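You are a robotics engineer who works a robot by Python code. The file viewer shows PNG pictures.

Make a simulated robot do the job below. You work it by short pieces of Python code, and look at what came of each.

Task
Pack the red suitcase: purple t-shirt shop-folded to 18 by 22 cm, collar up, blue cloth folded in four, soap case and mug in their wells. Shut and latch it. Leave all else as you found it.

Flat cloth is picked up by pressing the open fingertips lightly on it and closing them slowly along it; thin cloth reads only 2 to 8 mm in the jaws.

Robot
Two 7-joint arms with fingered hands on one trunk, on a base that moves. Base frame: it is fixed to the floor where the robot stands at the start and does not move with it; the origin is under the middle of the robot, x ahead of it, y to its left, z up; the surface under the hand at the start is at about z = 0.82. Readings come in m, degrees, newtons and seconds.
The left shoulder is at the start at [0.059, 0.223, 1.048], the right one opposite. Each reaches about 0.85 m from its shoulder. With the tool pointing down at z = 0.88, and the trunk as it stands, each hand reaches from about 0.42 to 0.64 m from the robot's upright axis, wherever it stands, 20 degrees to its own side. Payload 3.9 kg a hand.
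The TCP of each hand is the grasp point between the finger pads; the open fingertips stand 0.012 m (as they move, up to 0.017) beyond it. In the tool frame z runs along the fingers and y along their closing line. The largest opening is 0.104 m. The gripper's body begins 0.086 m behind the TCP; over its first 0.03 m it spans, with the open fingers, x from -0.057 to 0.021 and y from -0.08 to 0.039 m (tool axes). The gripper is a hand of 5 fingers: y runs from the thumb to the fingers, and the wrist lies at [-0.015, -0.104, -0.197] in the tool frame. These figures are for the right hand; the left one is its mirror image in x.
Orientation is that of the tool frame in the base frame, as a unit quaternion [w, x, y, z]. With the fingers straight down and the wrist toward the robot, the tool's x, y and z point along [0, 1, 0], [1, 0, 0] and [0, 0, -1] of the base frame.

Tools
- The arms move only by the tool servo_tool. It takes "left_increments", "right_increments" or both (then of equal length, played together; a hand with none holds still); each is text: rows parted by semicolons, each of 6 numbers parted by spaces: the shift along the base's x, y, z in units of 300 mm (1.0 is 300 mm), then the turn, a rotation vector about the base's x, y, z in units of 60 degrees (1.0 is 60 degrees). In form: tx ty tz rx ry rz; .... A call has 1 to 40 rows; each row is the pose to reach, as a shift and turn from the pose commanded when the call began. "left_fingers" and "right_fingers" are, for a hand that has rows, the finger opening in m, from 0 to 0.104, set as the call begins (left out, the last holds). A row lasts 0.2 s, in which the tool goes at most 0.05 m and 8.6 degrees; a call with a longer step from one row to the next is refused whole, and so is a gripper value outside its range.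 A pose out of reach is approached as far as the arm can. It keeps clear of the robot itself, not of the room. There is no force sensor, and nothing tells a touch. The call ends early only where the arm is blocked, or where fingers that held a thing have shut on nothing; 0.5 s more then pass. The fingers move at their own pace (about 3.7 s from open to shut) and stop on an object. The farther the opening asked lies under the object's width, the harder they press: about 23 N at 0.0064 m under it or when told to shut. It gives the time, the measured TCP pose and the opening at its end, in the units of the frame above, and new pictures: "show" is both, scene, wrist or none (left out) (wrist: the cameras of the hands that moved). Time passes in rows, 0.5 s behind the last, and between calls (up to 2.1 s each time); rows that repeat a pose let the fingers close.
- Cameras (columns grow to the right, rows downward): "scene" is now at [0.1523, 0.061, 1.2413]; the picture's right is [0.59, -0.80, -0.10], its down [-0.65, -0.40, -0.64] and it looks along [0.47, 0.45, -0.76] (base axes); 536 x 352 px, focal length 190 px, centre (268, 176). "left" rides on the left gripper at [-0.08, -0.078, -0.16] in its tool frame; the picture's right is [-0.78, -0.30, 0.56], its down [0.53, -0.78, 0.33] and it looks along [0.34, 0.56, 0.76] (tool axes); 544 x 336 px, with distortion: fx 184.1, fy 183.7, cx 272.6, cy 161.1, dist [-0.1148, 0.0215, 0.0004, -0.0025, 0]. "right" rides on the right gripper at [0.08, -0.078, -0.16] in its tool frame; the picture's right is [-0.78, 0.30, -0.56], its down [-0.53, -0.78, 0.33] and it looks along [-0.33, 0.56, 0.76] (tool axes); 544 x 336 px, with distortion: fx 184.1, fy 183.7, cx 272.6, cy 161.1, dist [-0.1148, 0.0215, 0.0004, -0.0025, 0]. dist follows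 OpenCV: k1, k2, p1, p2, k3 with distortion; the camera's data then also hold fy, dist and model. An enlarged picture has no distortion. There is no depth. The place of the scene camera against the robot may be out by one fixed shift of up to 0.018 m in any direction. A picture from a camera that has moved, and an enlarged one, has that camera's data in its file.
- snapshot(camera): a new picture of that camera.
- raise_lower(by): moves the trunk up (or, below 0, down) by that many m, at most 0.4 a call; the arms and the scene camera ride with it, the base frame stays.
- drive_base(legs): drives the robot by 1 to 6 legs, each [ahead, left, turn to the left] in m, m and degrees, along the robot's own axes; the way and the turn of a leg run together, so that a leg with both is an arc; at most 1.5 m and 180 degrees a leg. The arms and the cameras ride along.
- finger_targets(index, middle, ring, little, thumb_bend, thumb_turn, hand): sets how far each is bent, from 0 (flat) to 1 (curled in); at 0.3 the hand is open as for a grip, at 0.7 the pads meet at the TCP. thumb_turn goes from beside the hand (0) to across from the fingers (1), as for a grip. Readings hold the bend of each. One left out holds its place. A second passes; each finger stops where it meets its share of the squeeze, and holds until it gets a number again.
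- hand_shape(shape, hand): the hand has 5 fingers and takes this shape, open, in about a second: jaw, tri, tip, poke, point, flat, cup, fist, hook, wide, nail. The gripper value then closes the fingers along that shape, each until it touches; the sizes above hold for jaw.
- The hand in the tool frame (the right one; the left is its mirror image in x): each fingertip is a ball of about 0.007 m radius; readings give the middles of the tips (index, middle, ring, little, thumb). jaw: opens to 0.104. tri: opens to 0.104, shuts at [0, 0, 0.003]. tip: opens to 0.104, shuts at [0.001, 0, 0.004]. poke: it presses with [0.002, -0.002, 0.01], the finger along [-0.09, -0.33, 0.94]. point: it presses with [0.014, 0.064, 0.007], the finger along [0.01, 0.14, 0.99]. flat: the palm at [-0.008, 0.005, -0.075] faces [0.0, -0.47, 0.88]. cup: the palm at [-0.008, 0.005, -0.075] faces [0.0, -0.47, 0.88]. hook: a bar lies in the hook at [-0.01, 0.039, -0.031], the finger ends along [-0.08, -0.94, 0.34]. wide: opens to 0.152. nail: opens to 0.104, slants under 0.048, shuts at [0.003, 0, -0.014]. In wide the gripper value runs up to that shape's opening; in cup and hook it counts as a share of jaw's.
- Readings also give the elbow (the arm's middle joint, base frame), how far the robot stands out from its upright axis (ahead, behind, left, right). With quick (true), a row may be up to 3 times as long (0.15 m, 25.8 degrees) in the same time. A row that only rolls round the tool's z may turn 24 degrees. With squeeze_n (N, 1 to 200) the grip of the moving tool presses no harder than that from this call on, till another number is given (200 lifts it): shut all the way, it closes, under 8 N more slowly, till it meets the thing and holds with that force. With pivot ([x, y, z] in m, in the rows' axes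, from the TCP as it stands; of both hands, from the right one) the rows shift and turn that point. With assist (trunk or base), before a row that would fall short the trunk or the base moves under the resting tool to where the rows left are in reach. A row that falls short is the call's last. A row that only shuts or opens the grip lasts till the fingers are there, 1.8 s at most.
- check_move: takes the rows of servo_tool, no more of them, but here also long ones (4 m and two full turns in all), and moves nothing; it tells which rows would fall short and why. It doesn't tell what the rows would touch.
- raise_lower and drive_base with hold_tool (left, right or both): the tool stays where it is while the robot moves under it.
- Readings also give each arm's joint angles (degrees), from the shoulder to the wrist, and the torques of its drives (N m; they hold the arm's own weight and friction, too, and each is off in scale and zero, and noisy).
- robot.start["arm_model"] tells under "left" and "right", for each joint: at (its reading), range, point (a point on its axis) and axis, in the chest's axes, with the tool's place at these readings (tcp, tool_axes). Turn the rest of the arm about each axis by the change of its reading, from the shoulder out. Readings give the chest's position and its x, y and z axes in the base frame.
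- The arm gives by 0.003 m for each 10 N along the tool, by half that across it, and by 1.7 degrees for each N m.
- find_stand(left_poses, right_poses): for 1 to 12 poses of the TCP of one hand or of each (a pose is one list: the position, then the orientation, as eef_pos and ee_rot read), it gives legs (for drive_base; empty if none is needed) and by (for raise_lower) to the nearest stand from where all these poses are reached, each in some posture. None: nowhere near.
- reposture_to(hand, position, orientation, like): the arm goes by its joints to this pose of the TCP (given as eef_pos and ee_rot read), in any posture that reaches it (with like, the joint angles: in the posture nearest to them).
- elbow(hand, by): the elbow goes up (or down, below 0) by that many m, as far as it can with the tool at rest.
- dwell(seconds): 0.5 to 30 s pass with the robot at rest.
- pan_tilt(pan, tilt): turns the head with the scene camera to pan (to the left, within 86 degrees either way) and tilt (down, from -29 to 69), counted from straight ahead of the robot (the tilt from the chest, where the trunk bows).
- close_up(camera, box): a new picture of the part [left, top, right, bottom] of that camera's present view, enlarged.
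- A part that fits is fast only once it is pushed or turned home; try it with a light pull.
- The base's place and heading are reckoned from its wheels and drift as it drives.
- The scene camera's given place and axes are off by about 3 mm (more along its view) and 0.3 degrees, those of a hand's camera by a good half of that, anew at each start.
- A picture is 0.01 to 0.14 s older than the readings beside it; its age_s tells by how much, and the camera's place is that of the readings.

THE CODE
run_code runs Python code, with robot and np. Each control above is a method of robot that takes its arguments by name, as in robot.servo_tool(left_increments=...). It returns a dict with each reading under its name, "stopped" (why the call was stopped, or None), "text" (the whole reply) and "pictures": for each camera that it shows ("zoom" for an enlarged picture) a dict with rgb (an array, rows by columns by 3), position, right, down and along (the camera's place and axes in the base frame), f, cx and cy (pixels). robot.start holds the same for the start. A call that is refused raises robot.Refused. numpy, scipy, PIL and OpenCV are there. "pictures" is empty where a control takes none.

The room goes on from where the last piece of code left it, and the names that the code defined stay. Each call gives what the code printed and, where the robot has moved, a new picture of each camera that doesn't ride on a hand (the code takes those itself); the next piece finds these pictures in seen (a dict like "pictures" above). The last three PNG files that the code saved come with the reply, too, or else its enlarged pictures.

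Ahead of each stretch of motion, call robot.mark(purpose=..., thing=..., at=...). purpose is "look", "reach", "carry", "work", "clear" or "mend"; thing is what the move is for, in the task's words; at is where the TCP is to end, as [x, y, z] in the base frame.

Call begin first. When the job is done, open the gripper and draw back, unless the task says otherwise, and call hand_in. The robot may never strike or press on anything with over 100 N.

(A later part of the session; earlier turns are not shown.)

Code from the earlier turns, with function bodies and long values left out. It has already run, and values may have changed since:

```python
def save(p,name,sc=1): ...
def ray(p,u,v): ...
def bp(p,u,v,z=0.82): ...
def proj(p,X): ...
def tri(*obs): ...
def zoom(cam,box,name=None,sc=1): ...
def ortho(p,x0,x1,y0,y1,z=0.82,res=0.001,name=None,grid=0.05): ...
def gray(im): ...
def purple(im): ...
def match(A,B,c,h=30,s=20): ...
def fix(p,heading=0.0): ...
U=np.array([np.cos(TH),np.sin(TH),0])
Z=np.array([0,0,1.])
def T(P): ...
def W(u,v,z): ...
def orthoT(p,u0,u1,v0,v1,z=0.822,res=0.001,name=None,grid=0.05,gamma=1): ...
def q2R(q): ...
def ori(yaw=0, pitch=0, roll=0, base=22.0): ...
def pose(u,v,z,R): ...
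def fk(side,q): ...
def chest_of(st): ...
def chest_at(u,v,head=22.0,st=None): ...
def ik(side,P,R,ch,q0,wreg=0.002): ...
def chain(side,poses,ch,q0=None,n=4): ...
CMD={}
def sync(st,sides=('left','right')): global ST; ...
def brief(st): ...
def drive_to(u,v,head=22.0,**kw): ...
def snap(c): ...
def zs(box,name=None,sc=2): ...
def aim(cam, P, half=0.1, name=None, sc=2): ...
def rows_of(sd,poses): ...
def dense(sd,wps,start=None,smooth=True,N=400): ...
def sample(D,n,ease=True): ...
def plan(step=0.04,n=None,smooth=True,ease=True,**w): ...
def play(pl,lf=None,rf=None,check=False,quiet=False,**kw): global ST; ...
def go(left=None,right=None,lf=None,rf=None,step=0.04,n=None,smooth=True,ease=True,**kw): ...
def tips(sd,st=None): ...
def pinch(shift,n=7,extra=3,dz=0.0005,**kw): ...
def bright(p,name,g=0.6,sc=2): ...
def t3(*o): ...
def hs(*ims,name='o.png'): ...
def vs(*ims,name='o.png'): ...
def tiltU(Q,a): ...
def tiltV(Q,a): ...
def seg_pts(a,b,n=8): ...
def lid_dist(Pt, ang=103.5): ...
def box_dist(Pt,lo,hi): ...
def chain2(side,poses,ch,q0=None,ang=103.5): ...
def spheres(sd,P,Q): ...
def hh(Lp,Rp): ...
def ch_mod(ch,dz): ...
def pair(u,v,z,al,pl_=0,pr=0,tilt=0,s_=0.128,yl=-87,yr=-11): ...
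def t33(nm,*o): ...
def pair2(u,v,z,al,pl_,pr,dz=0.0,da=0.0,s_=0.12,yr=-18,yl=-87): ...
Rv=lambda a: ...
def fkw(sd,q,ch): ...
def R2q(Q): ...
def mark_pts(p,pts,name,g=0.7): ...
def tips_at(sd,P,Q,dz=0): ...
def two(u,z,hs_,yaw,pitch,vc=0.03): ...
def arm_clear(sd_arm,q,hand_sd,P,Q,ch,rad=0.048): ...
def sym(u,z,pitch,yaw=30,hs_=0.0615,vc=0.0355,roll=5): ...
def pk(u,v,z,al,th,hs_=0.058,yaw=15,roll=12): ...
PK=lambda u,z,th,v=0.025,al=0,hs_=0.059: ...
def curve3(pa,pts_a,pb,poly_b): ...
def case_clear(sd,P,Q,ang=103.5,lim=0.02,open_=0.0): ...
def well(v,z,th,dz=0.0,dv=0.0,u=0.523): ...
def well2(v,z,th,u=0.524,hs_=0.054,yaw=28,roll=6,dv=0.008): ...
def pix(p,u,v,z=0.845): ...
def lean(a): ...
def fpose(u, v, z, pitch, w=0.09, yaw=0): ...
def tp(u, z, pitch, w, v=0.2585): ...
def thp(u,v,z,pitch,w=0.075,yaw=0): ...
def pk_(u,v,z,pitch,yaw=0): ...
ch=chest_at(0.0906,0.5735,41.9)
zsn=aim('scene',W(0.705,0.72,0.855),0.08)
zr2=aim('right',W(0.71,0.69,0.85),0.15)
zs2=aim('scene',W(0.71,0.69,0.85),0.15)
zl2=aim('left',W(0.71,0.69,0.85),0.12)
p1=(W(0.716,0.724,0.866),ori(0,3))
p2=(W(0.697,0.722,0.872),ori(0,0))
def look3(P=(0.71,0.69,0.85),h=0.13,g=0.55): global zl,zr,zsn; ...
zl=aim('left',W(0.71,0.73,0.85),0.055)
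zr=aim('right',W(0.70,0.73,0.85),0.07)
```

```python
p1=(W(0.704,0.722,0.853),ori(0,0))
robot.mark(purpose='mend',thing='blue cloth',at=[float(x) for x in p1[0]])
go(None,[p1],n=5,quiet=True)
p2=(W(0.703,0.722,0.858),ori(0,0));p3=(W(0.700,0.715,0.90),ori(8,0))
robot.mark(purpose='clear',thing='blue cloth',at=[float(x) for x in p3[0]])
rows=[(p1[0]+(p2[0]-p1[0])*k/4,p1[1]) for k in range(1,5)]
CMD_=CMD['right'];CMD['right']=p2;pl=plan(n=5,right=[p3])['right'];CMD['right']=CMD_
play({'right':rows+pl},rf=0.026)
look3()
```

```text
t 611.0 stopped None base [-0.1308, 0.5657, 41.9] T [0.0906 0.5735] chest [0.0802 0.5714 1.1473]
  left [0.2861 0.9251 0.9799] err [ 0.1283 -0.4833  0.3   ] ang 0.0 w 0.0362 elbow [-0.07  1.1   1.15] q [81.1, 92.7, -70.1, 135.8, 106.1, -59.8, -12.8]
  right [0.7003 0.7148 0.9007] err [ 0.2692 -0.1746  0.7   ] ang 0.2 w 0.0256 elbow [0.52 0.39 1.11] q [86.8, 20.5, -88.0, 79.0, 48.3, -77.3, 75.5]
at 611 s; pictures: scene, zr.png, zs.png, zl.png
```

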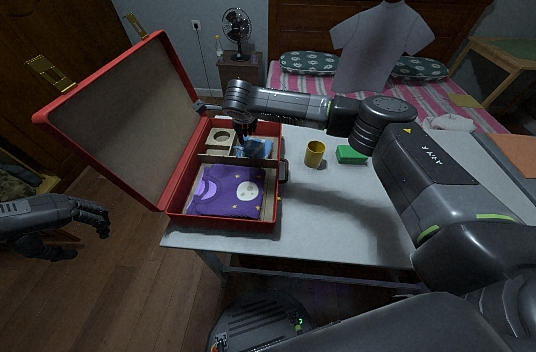

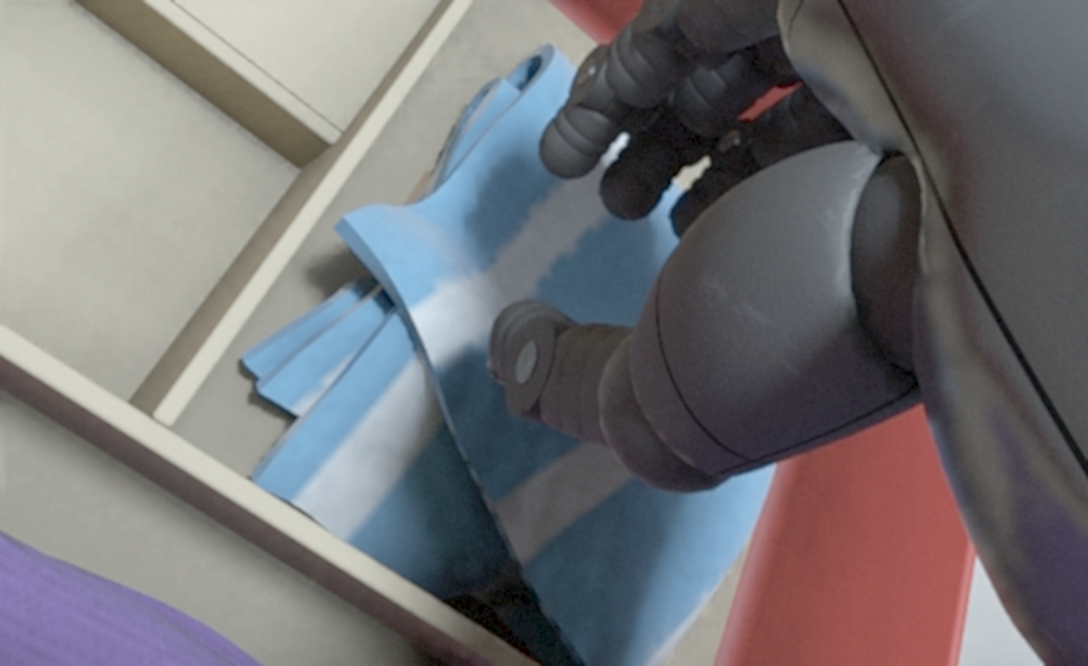

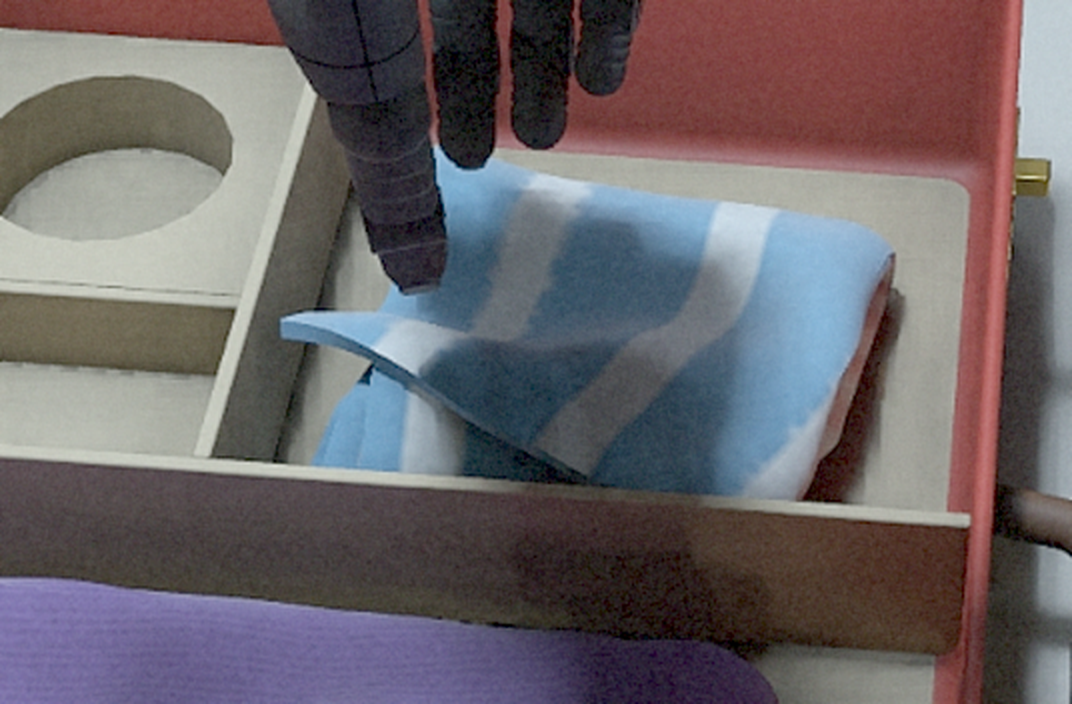

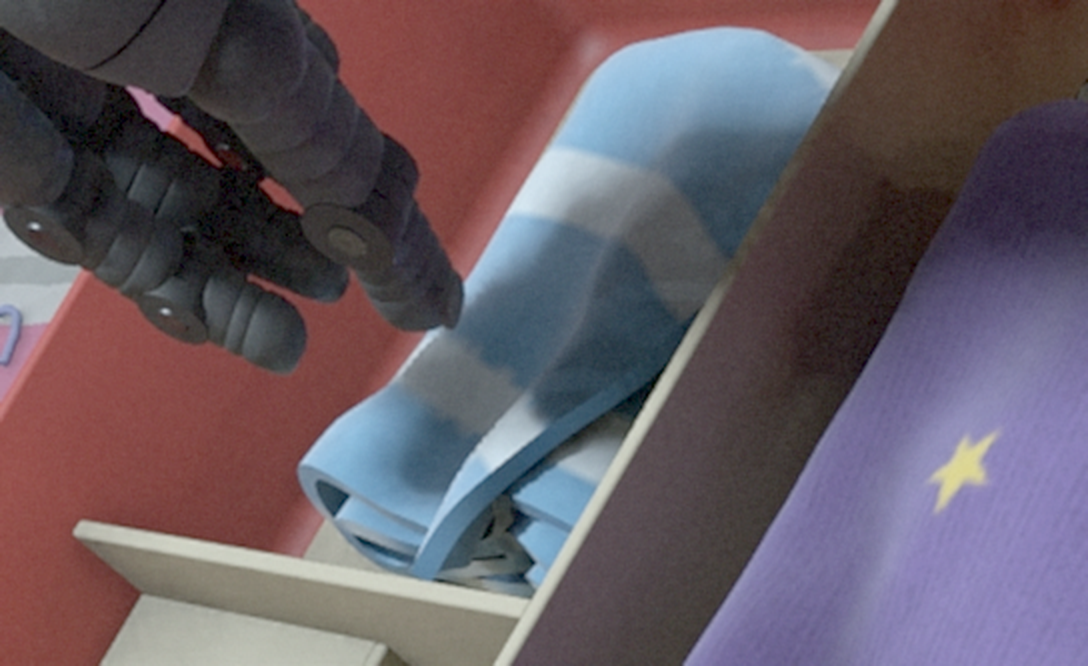

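```python
print('A'); t3((zr,343,217),(zl,414,571)); t3((zr,343,217),(zsn,281,319))
print('A edge s1'); t3((zr,410,310),(zl,492,472)); t3((zr,435,368),(zl,549,422))
print('far fold'); t3((zr,552,45),(zl,300,464))
print('D',T(bp(zr,240/2,360/2,0.831)),'C',T(bp(zr,258/2,385/2,0.835)),'B',T(bp(zr,252/2,481/2,0.836)))
print('ridge B'); t3((zr,397,308),(zl,505,495))
orthoT(zr,0.63,0.82,0.58,0.77,z=0.838,res=0.0003,name='o.png',grid=0.02,gamma=0.6)
zl2=aim('left',W(0.71,0.73,0.85),0.055); bright(zl2,'zl.png',0.55)
```

```text
A
[0.695  0.7488 0.8595] [0.0006 0.0006]
[0.694  0.7476 0.866 ] [0.0023 0.0023]
A edge s1
[0.6867 0.7256 0.861 ] [0.0009 0.0009]
[0.6799 0.7131 0.86  ] [0.0004 0.0004]
far fold
[0.7757 0.7249 0.8498] [0.0007 0.0007]
D [0.6654 0.7438 0.831 ] C [0.6623 0.738  0.835 ] B [0.6458 0.7277 0.836 ]
ridge B
[0.6872 0.7269 0.8559] [0.0009 0.0009]
at 611 s; pictures: o.png, zl.png
```

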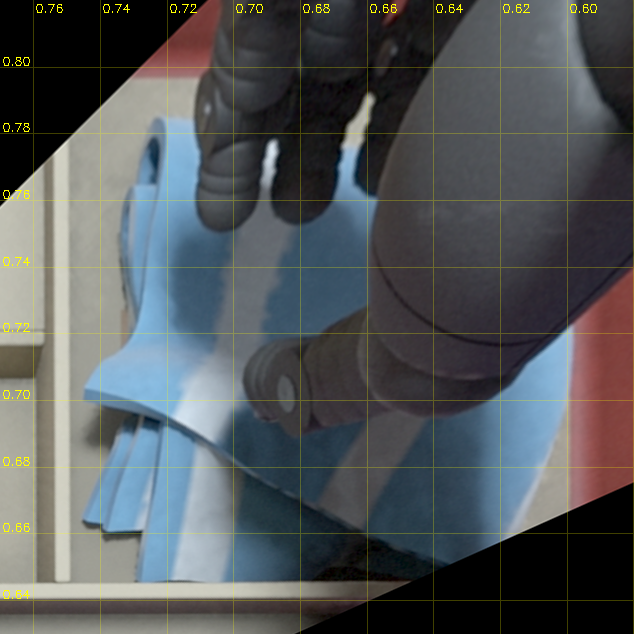

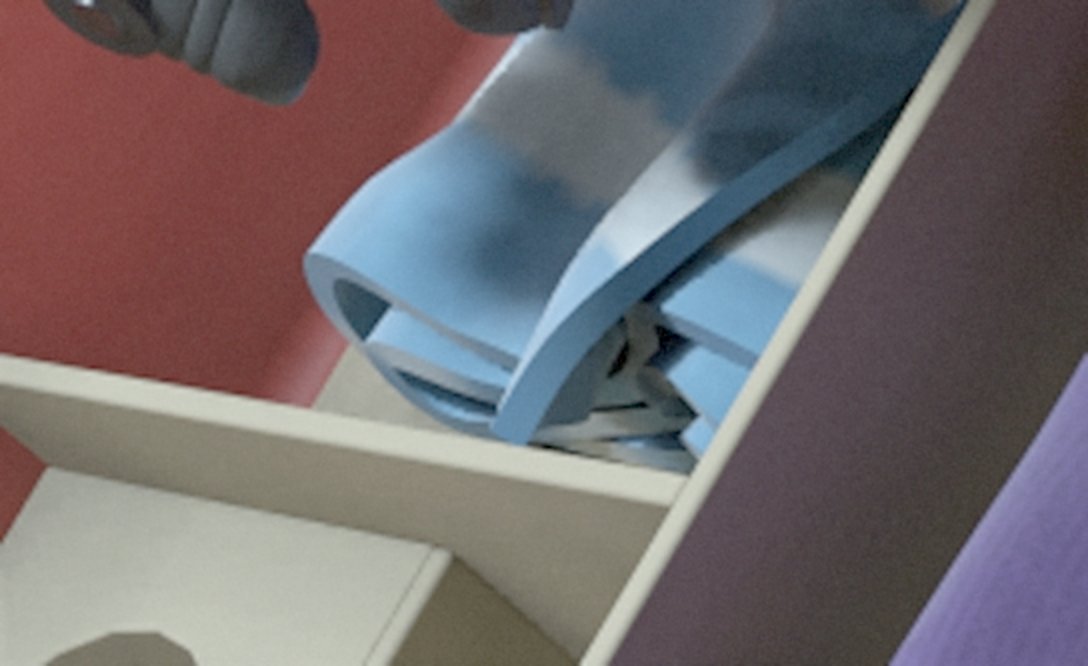

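```python
zr3=aim('right',W(0.705,0.735,0.855),0.05); bright(zr3,'zr.png',0.7)
zs3=aim('scene',W(0.70,0.73,0.862),0.05); bright(zs3,'zs.png',0.7)
print(T(zr3['position']),T(zs3['position']),T(zl2['position']))
```

```text
[0.6136 0.7841 1.0614] [0.2028 0.585  1.3347] [0.1835 0.9079 1.1446]
at 611 s; pictures: zr.png, zs.png
```

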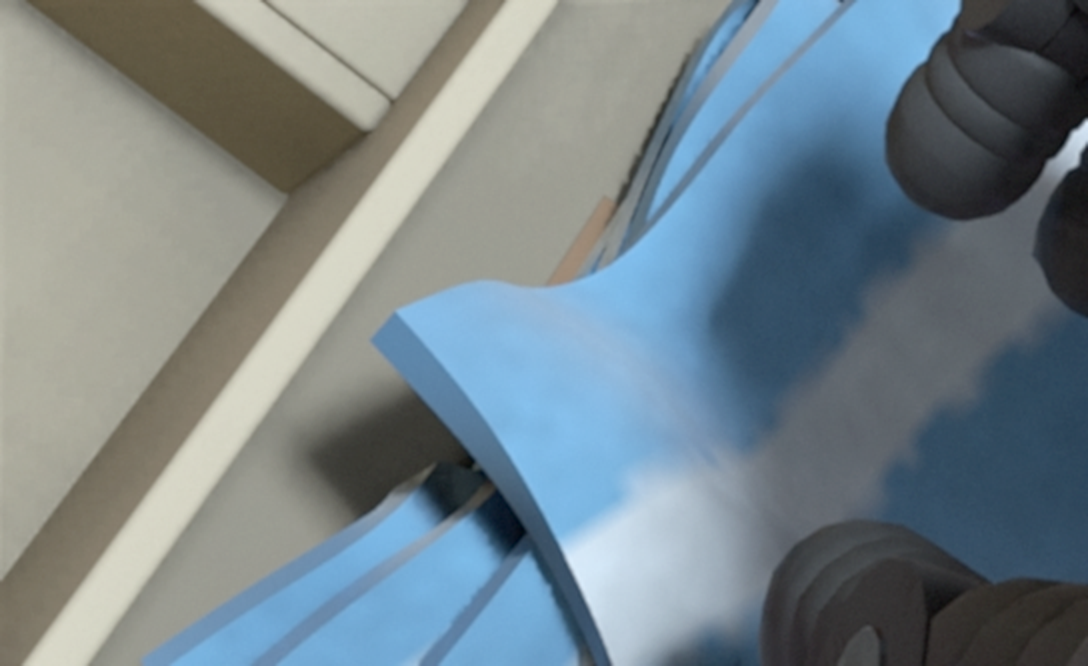

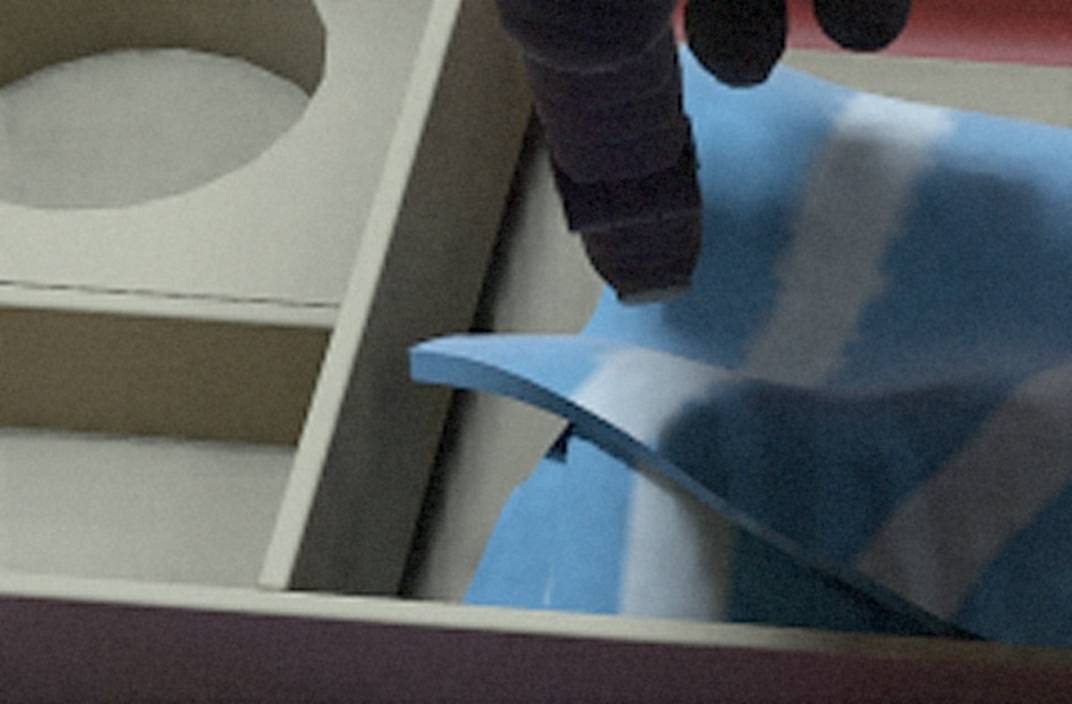

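```python
robot.mark(purpose='mend',thing='blue cloth, top corner',at=[float(x) for x in W(0.70,0.735,0.86)])
st=robot.hand_shape(shape='tip',hand='right');ST=st
print(st['right_fingertips'],st['right_bend'],st['right_width'])
print([ (j['range']) for j in robot.start['arm_model']['right']['joints']] if 'joints' in robot.start['arm_model']['right'] else robot.start['arm_model']['right'].keys())
for yaw,pitch,tl in [(-10,0,-10),(-20,0,-15),(-20,-5,-20),(0,0,-10)]:
    Q=tiltU(ori(yaw,pitch),tl)
    p0=(W(0.70,0.736,0.861),Q);p2=(W(0.668,0.722,0.855),tiltU(ori(yaw,-20),tl))
    print(yaw,pitch,tl,case_clear('right',*p0,open_=0.03),case_clear('right',*p2))
    chain2('right',[p0,p2],ch)
```

```text
[[0.0006, 0.0576, 0.0017], [-0.0097, -0.0042, -0.043], [-0.0245, -0.0085, -0.053], [-0.036, -0.0093, -0.058], [-0.0001, -0.0591, 0.0022]] [0.3, 0.91, 0.93, 0.93, 0.34, 0.98] 0.0982
dict_keys(['at', 'range', 'point', 'axis', 'slides', 'tcp', 'tool_axes'])
-10 0 -10 {'div': (0.009, 6), 'div2': (-0.0, 0)} {'div': (0.011, 6), 'div2': (0.014, 0)}
right [0.7   0.736 0.861] q [ 81.  16. -86.  74.  43. -78.  96.] err 0.000 0.0 elbow [0.51 0.41 1.08] lid 0.20 case 0.16 table 0.24
right [0.668 0.722 0.855] q [ 79.  19. -78.  70.  61. -79.  82.] err 0.000 0.0 elbow [0.51 0.4  1.07] lid 0.23 case 0.17 table 0.25
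-20 0 -15 {'div': (0.012, 6), 'div2': (0.0, 0)} {'div': (0.011, 6), 'div2': (0.015, 0)}
right [0.7   0.736 0.861] q [ 80.  16. -84.  73.  43. -81. 105.] err 0.000 0.0 elbow [0.51 0.42 1.07] lid 0.19 case 0.16 table 0.24
right [0.668 0.722 0.855] q [ 76.  21. -76.  72.  60. -79.  92.] err 0.000 0.0 elbow [0.51 0.38 1.06] lid 0.24 case 0.17 table 0.24
-20 -5 -20 {'div': (0.016, 6), 'div2': (0.001, 0)} {'div': (0.011, 6), 'div2': (0.015, 0)}
right [0.7   0.736 0.861] q [ 78.  19. -81.  74.  48. -75. 103.] err 0.000 0.0 elbow [0.51 0.4  1.07] lid 0.22 case 0.16 table 0.24
right [0.668 0.722 0.855] q [ 75.  24. -75.  75.  62. -74.  93.] err 0.000 0.0 elbow [0.51 0.37 1.05] lid 0.26 case 0.16 table 0.23
0 0 -10 {'div': (0.007, 6), 'div2': (-0.0, 0)} {'div': (0.01, 6), 'div2': (0.014, 0)}
right [0.7   0.736 0.861] q [ 81.  19. -87.  77.  42. -72.  88.] err 0.000 0.0 elbow [0.51 0.4  1.08] lid 0.21 case 0.15 table 0.23
right [0.668 0.722 0.855] q [ 79.  20. -79.  70.  63. -76.  72.] err 0.000 0.0 elbow [0.51 0.39 1.07] lid 0.23 case 0.17 table 0.25
at 612 s; pictures: scene
```

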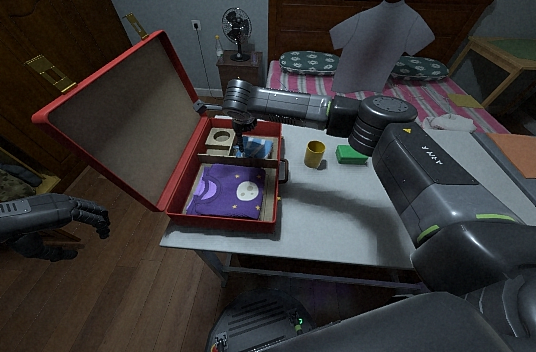

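```python
Qa=tiltU(ori(-15,0),-15)
pg=(W(0.700,0.7345,0.858)-Qa.apply([0,0,0.003]),Qa)
robot.mark(purpose='mend',thing='blue cloth, top corner',at=[float(x) for x in pg[0]])
go(None,[(W(0.70,0.728,0.895),tiltU(ori(-8,0),-10)),(pg[0]+Z*0.022,Qa)],rf=0.026,n=11,quiet=True)
go(None,[(pg[0]+Z*0.002,Qa)],n=3)
print(tips('right'))
look3((0.70,0.73,0.858),0.06,0.65)
```

```text
t 615.5 stopped None base [-0.1308, 0.5657, 41.9] T [0.0906 0.5735] chest [0.08   0.5714 1.1479]
  left [0.2861 0.9251 0.9799] err [ 0.1283 -0.4833  0.3   ] ang 0.0 w 0.0362 elbow [-0.07  1.1   1.15] q [81.0, 92.7, -70.2, 135.8, 106.0, -59.7, -12.8]
  right [0.7002 0.7334 0.8631] err [ 0.2221 -0.3284  0.2022] ang 0.2 w 0.025 elbow [0.51 0.4  1.07] q [79.8, 18.3, -84.6, 76.6, 42.1, -78.3, 102.3]
[[0.7206 0.7302 0.8576]
 [0.6944 0.7135 0.906 ]
 [0.6863 0.6969 0.9109]
 [0.6829 0.6846 0.9137]
 [0.6807 0.7389 0.8612]]
at 616 s; pictures: scene, zr.png, zs.png, zl.png
```

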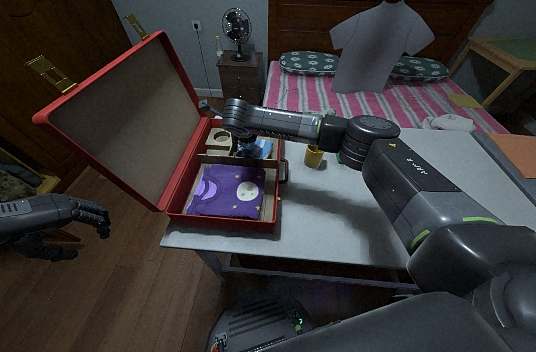

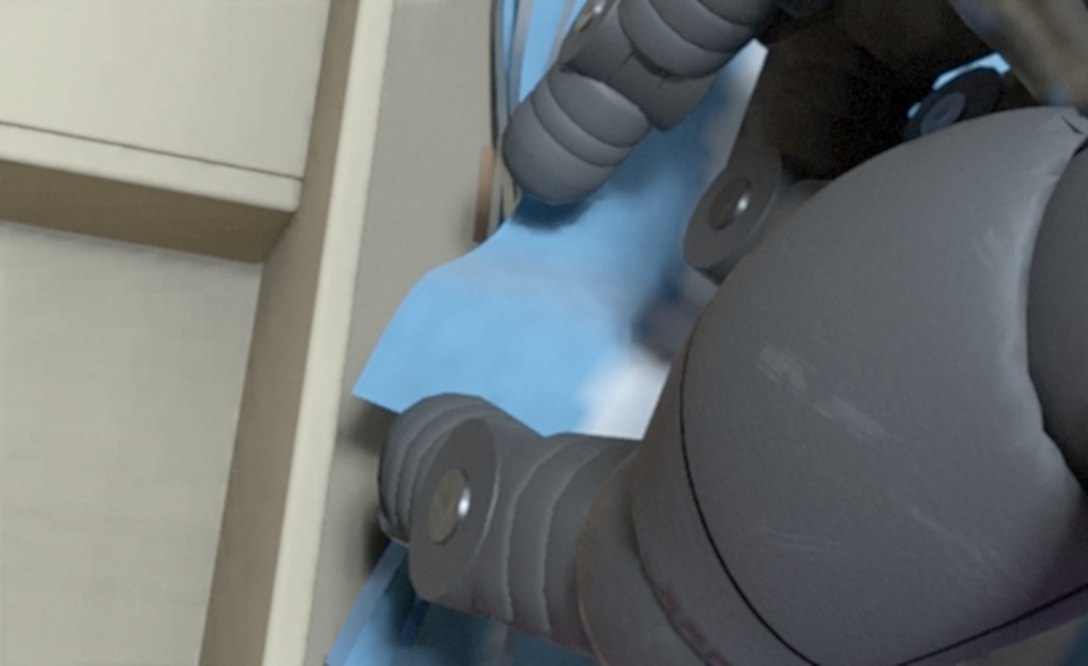

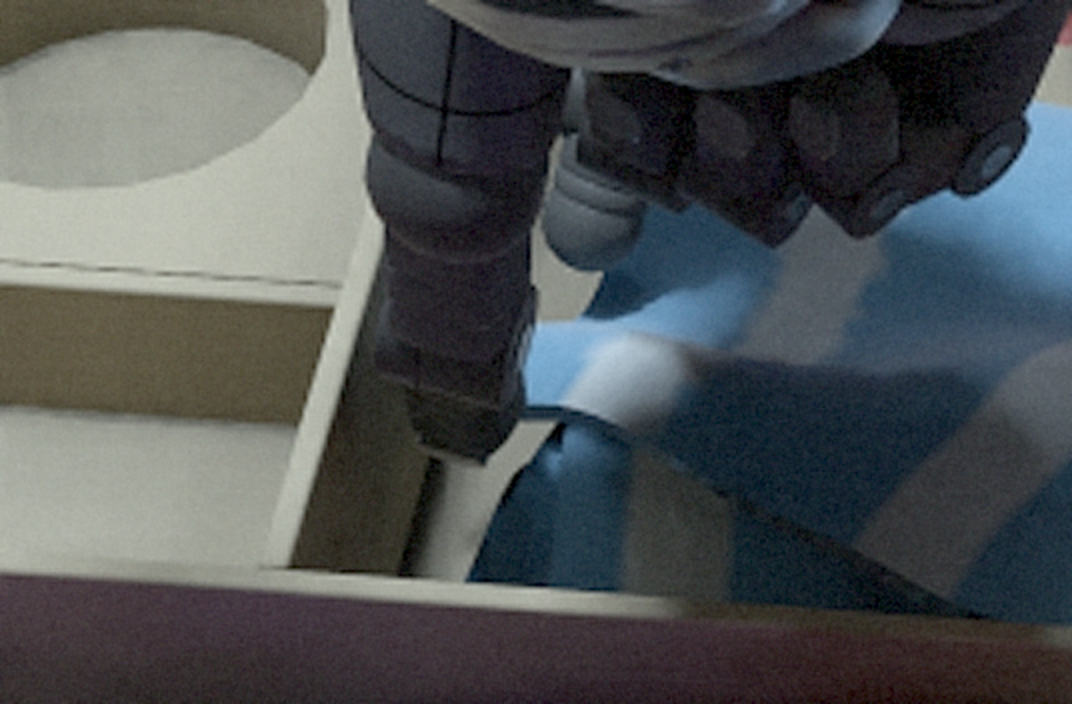

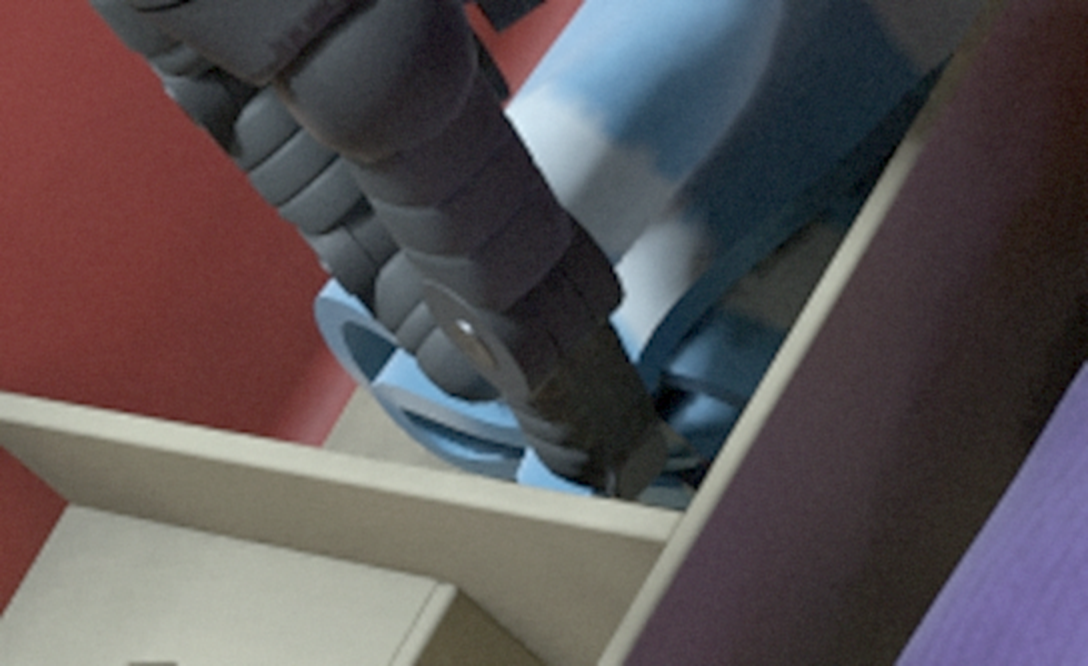

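```python
P,Q=CMD['right']
rows=[(P-Z*0.002,Q),(P-Z*0.004,Q)]+[(P-Z*0.004+U*0.001,Q)]*6
play({'right':rows},rf=0.0,quiet=True)
print(tips('right'))
p1=(W(0.692,0.729,0.872),Qa)
robot.mark(purpose='mend',thing='blue cloth, top corner',at=[float(x) for x in p1[0]])
go(None,[p1],n=4)
look3((0.70,0.71,0.855),0.09,0.6)
```

```text
[[0.7085 0.735  0.8553]
 [0.6958 0.7124 0.9092]
 [0.6883 0.6966 0.9136]
 [0.6851 0.6843 0.9166]
 [0.6929 0.7368 0.8571]]
t 619.0 stopped None base [-0.1308, 0.5657, 41.9] T [0.0906 0.5735] chest [0.0799 0.5713 1.1479]
  left [0.2861 0.9251 0.9799] err [ 0.1283 -0.4833  0.3   ] ang 0.0 w 0.0362 elbow [-0.07  1.1   1.15] q [81.0, 92.7, -70.2, 135.8, 106.0, -59.7, -12.8]
  right [0.6925 0.7286 0.872 ] err [ 0.4807 -0.3504  0.    ] ang 0.4 w 0.0 elbow [0.51 0.4  1.08] q [80.8, 19.6, -85.2, 79.8, 43.0, -79.8, 103.6]
at 621 s; pictures: scene, zr.png, zs.png, zl.png
```

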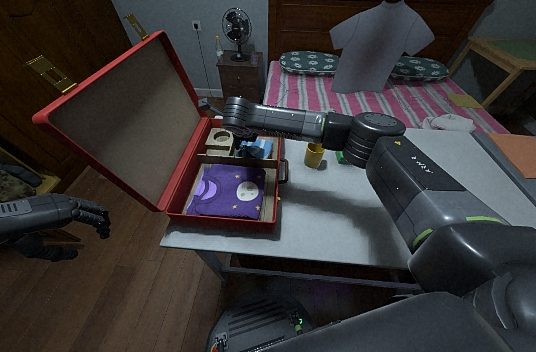

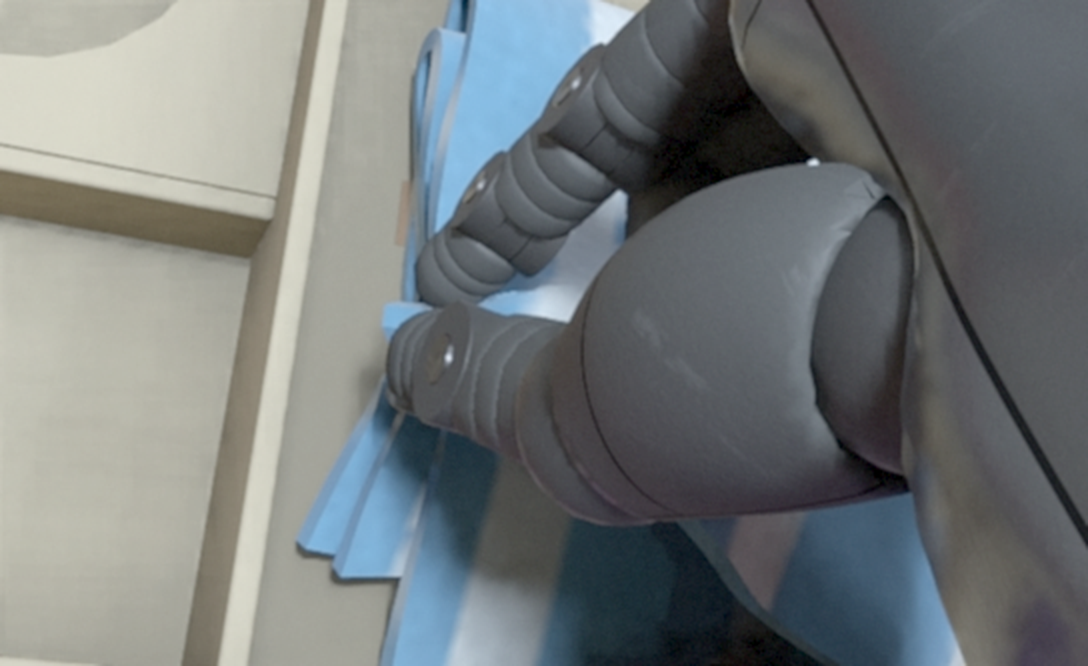

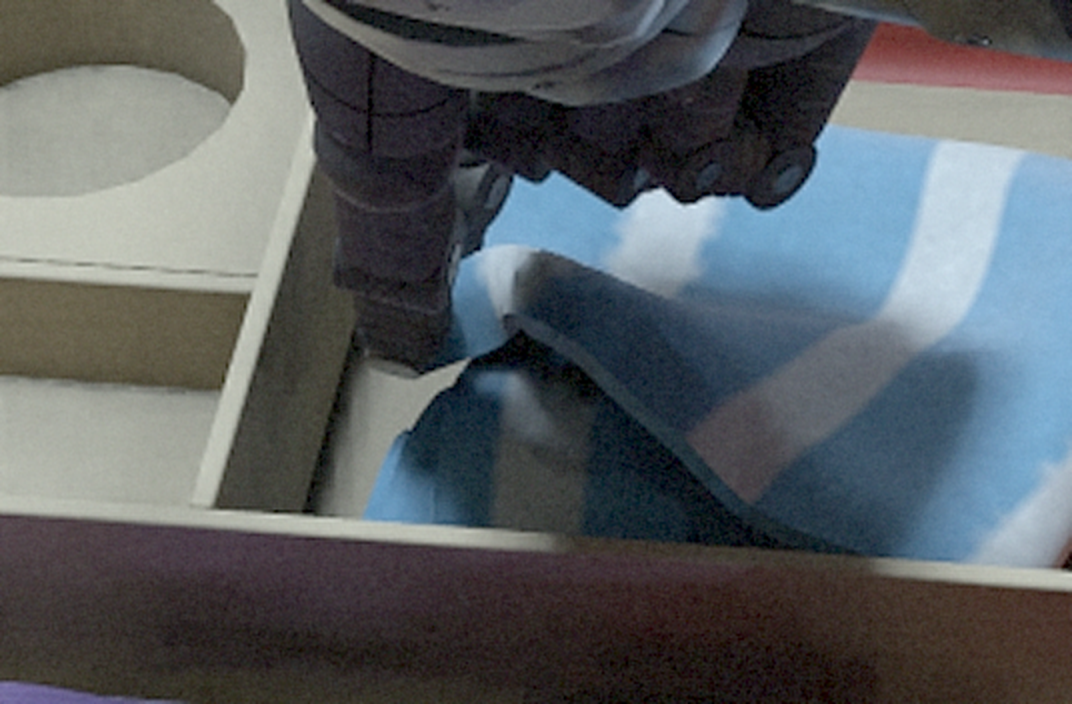

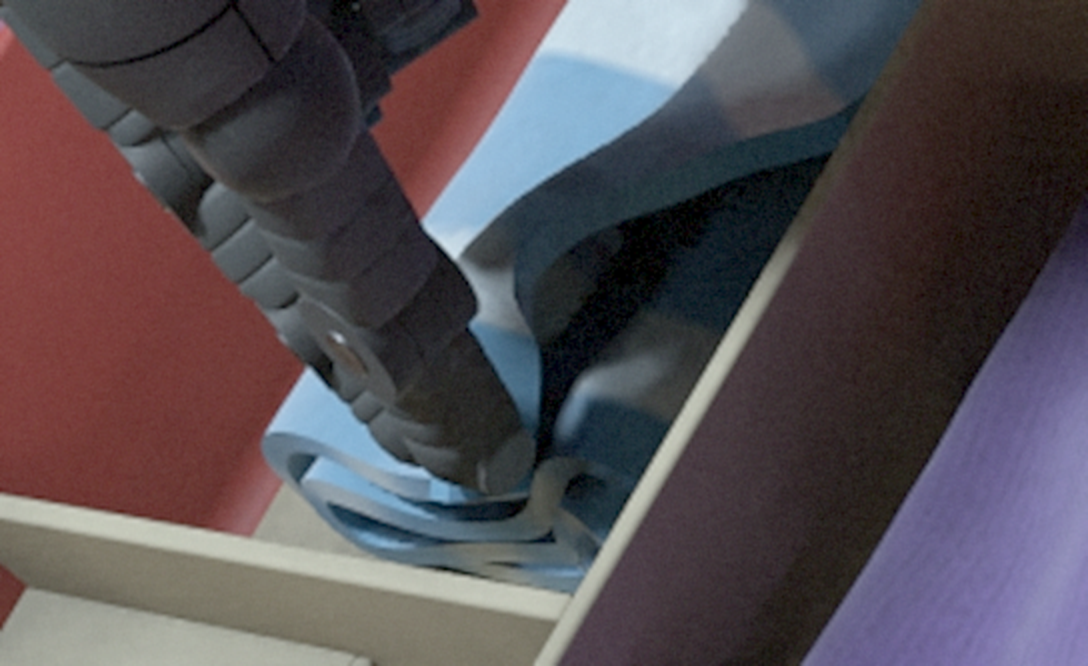

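```python
p1=(W(0.678,0.731,0.874),tiltU(ori(-10,-8),-15));p2=(W(0.666,0.733,0.863),tiltU(ori(-5,-18),-15))
print(case_clear('right',*p2))
robot.mark(purpose='mend',thing='blue cloth, top corner',at=[float(x) for x in p2[0]])
go(None,[p1,p2],n=7)
look3((0.70,0.70,0.85),0.12,0.6)
```

```text
{'div': (0.01, 0), 'div2': (0.003, 0)}
t 622.4 stopped None base [-0.1308, 0.5657, 41.9] T [0.0906 0.5735] chest [0.0801 0.5712 1.1479]
  left [0.2862 0.9251 0.9799] err [ 0.221  -0.5207  0.3   ] ang 0.0 w 0.0362 elbow [-0.07  1.1   1.15] q [81.0, 92.7, -70.2, 135.8, 106.0, -59.7, -12.9]
  right [0.6663 0.7323 0.8636] err [ 0.3473 -0.6944  0.6   ] ang 0.2 w 0.0 elbow [0.51 0.38 1.07] q [78.9, 21.7, -79.2, 74.8, 61.0, -73.5, 81.4]
at 624 s; pictures: scene, zr.png, zs.png, zl.png
```

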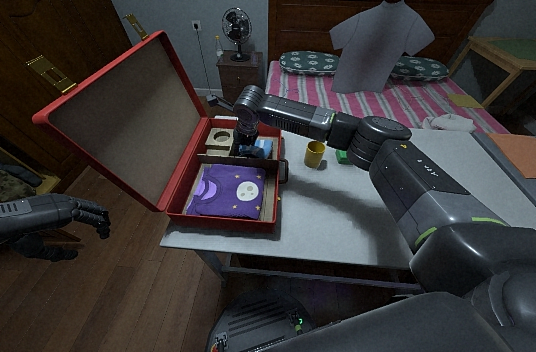

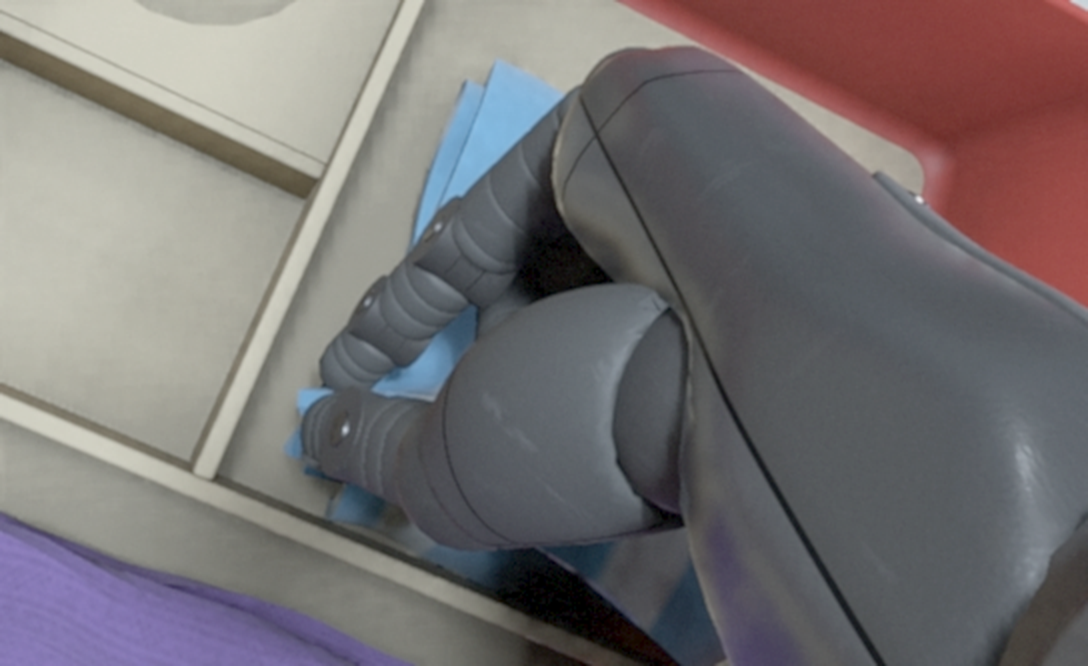

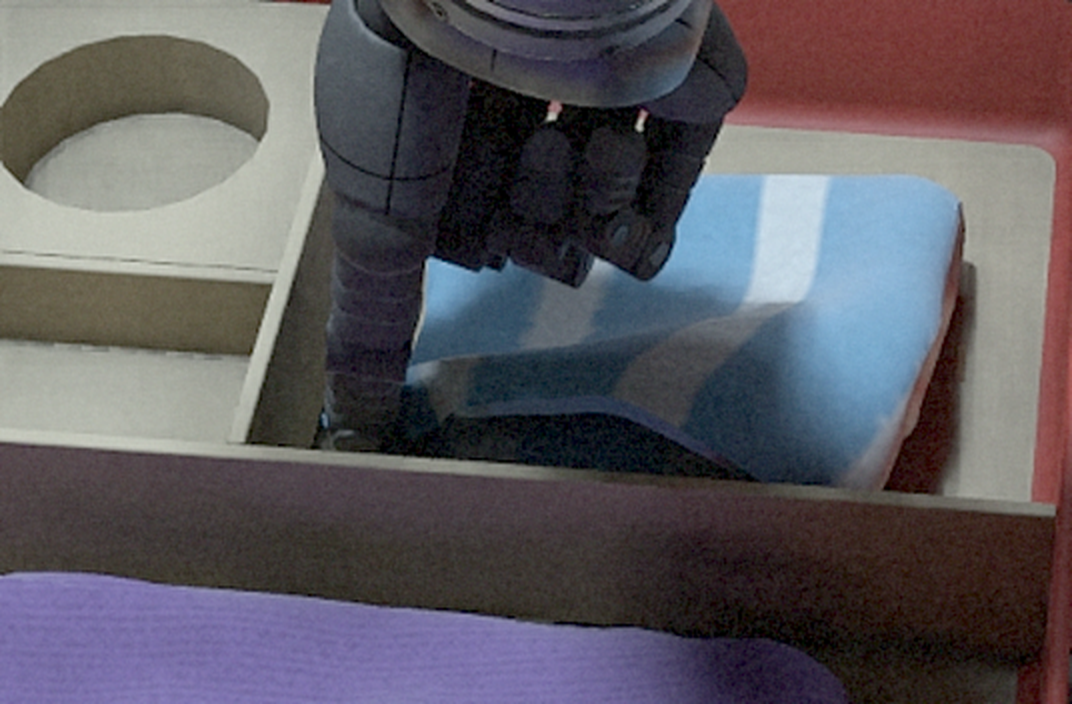

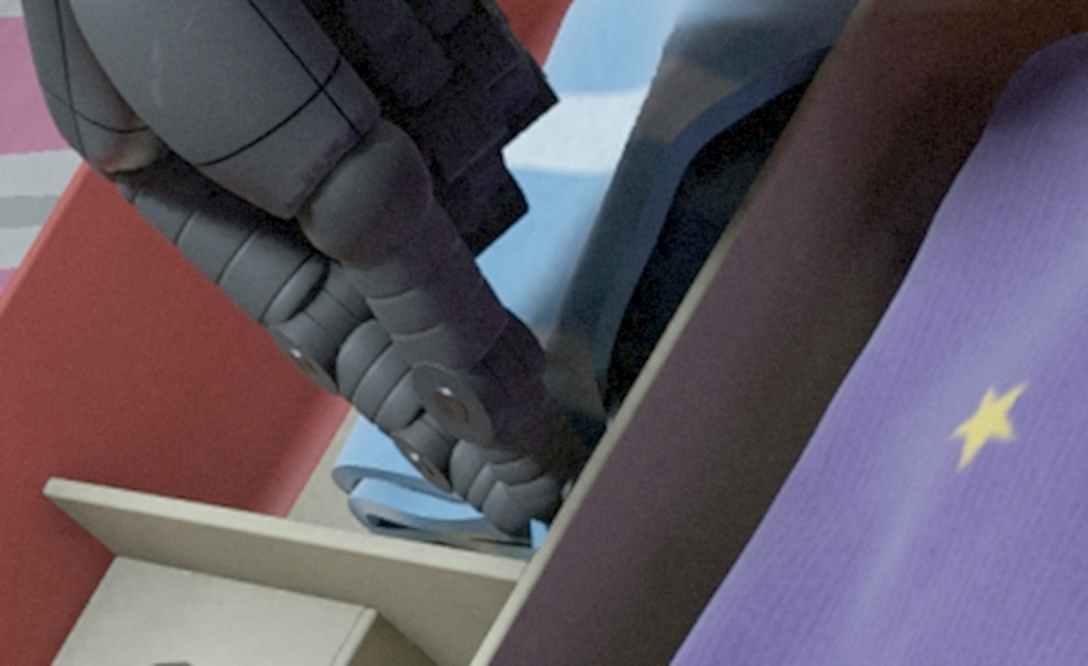

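```python
P,Q=CMD['right']
p3=(W(0.69,0.705,0.92),tiltU(ori(15,-5),-3))
robot.mark(purpose='clear',thing='blue cloth',at=[float(x) for x in p3[0]])
rows=[(P+Z*0.001*k+U*0.0007*k,Q) for k in range(1,4)]
c=CMD['right'];CMD['right']=rows[-1];pl=plan(n=7,right=[(rows[-1][0]+Z*0.025+U*0.004,Q),p3])['right'];CMD['right']=c
play({'right':rows+pl},rf=0.018)
look3((0.70,0.69,0.845),0.12,0.6)
```

```text
t 626.5 stopped None base [-0.1308, 0.5657, 41.9] T [0.0906 0.5735] chest [0.0799 0.571  1.1482]
  left [0.286  0.9252 0.9799] err [ 0.0731 -0.3531  0.3   ] ang 0.0 w 0.0362 elbow [-0.07  1.1   1.15] q [81.0, 92.7, -70.3, 135.7, 106.0, -59.7, -13.0]
  right [0.6901 0.7051 0.9205] err [0.0966 0.1301 0.5   ] ang 0.3 w 0.0211 elbow [0.52 0.37 1.11] q [87.0, 24.9, -84.0, 82.1, 55.2, -75.0, 66.2]
at 627 s; pictures: scene, zr.png, zs.png, zl.png
```

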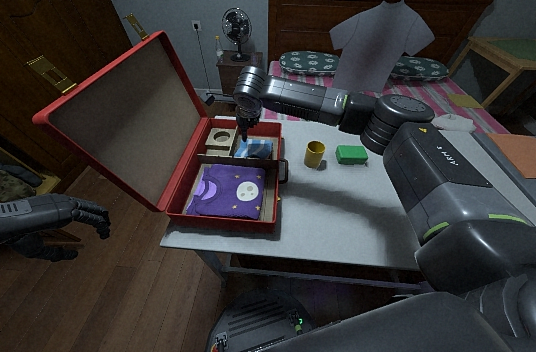

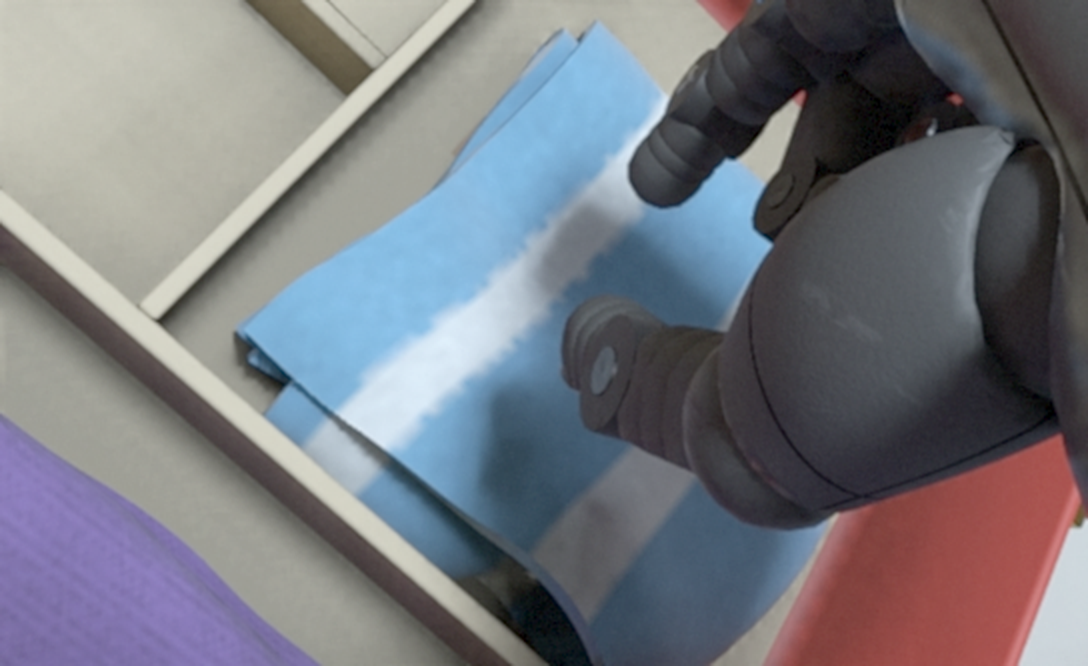

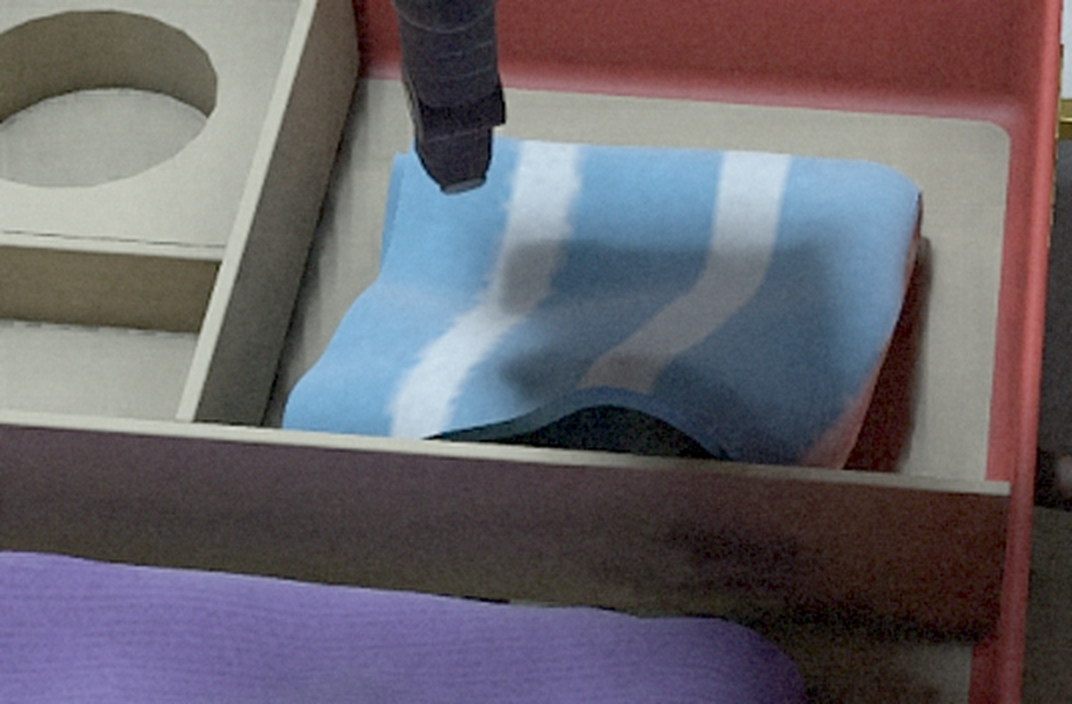

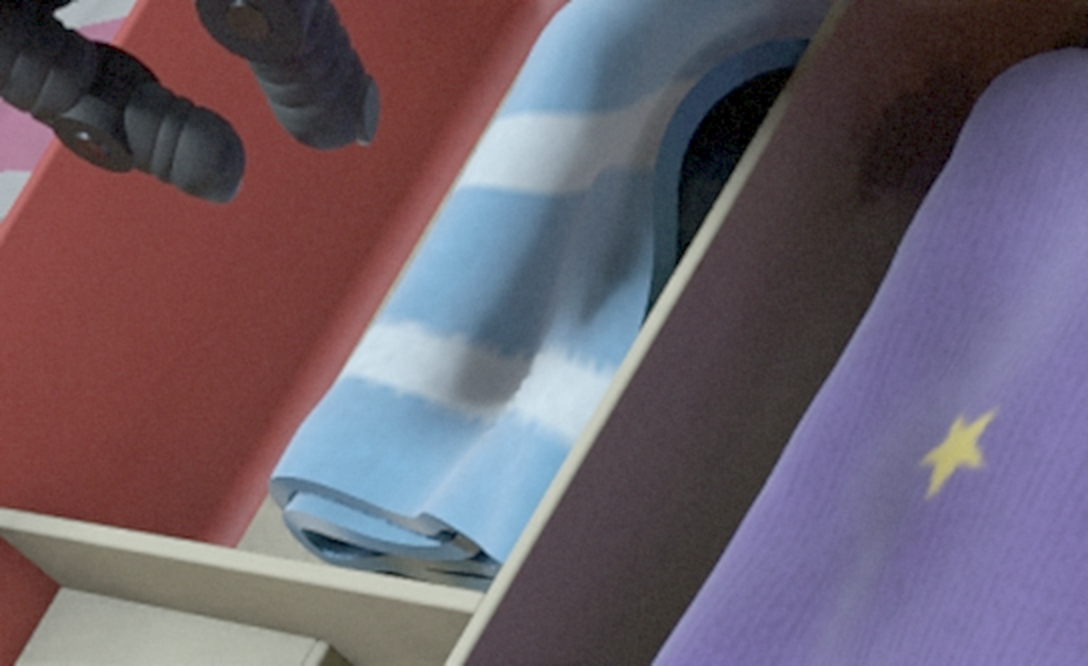

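```python
print('arch'); curve3(zl,[(650,300),(657,190),(680,120),(730,65),(790,40)],zr,[(330,412),(400,462),(470,522),(530,560),(565,595),(590,640),(595,666)])
print('ridge left'); t3((zr,415,208),(zl,425,513))
print('far fold'); t3((zr,598,22),(zl,272,485))
for n,(x,y,z) in dict(A=(240,330,0.845),C=(250,358,0.836),D=(236,335,0.831),B=(264,413,0.838)).items(): print(n,T(bp(zr,x/2,y/2,z)).round(3))
zr4=aim('right',W(0.70,0.67,0.845),0.17); bright(zr4,'zr.png',0.6)
orthoT(zsn,0.62,0.82,0.57,0.77,z=0.852,res=0.0003,name='o.png',grid=0.02,gamma=0.6)
orthoT(zr4,0.62,0.82,0.57,0.77,z=0.842,res=0.0003,name='o2.png',grid=0.02,gamma=0.6)
```

```text
arch
(650, 300) [0.652 0.693 0.863] 0.0001
(657, 190) [0.652 0.679 0.872] 0.0
(680, 120) [0.651 0.667 0.875] 0.0
(730, 65) [0.649 0.655 0.874] 0.0
(790, 40) [0.646 0.646 0.868] 0.0018
ridge left
[0.6938 0.7329 0.8539] [0.0012 0.0012]
far fold
[0.7658 0.7276 0.8441] [0.0001 0.0001]
A [0.654 0.74  0.845]
C [0.653 0.734 0.836]
D [0.655 0.739 0.831]
B [0.646 0.725 0.838]
at 627 s; pictures: zr.png, o.png, o2.png
```

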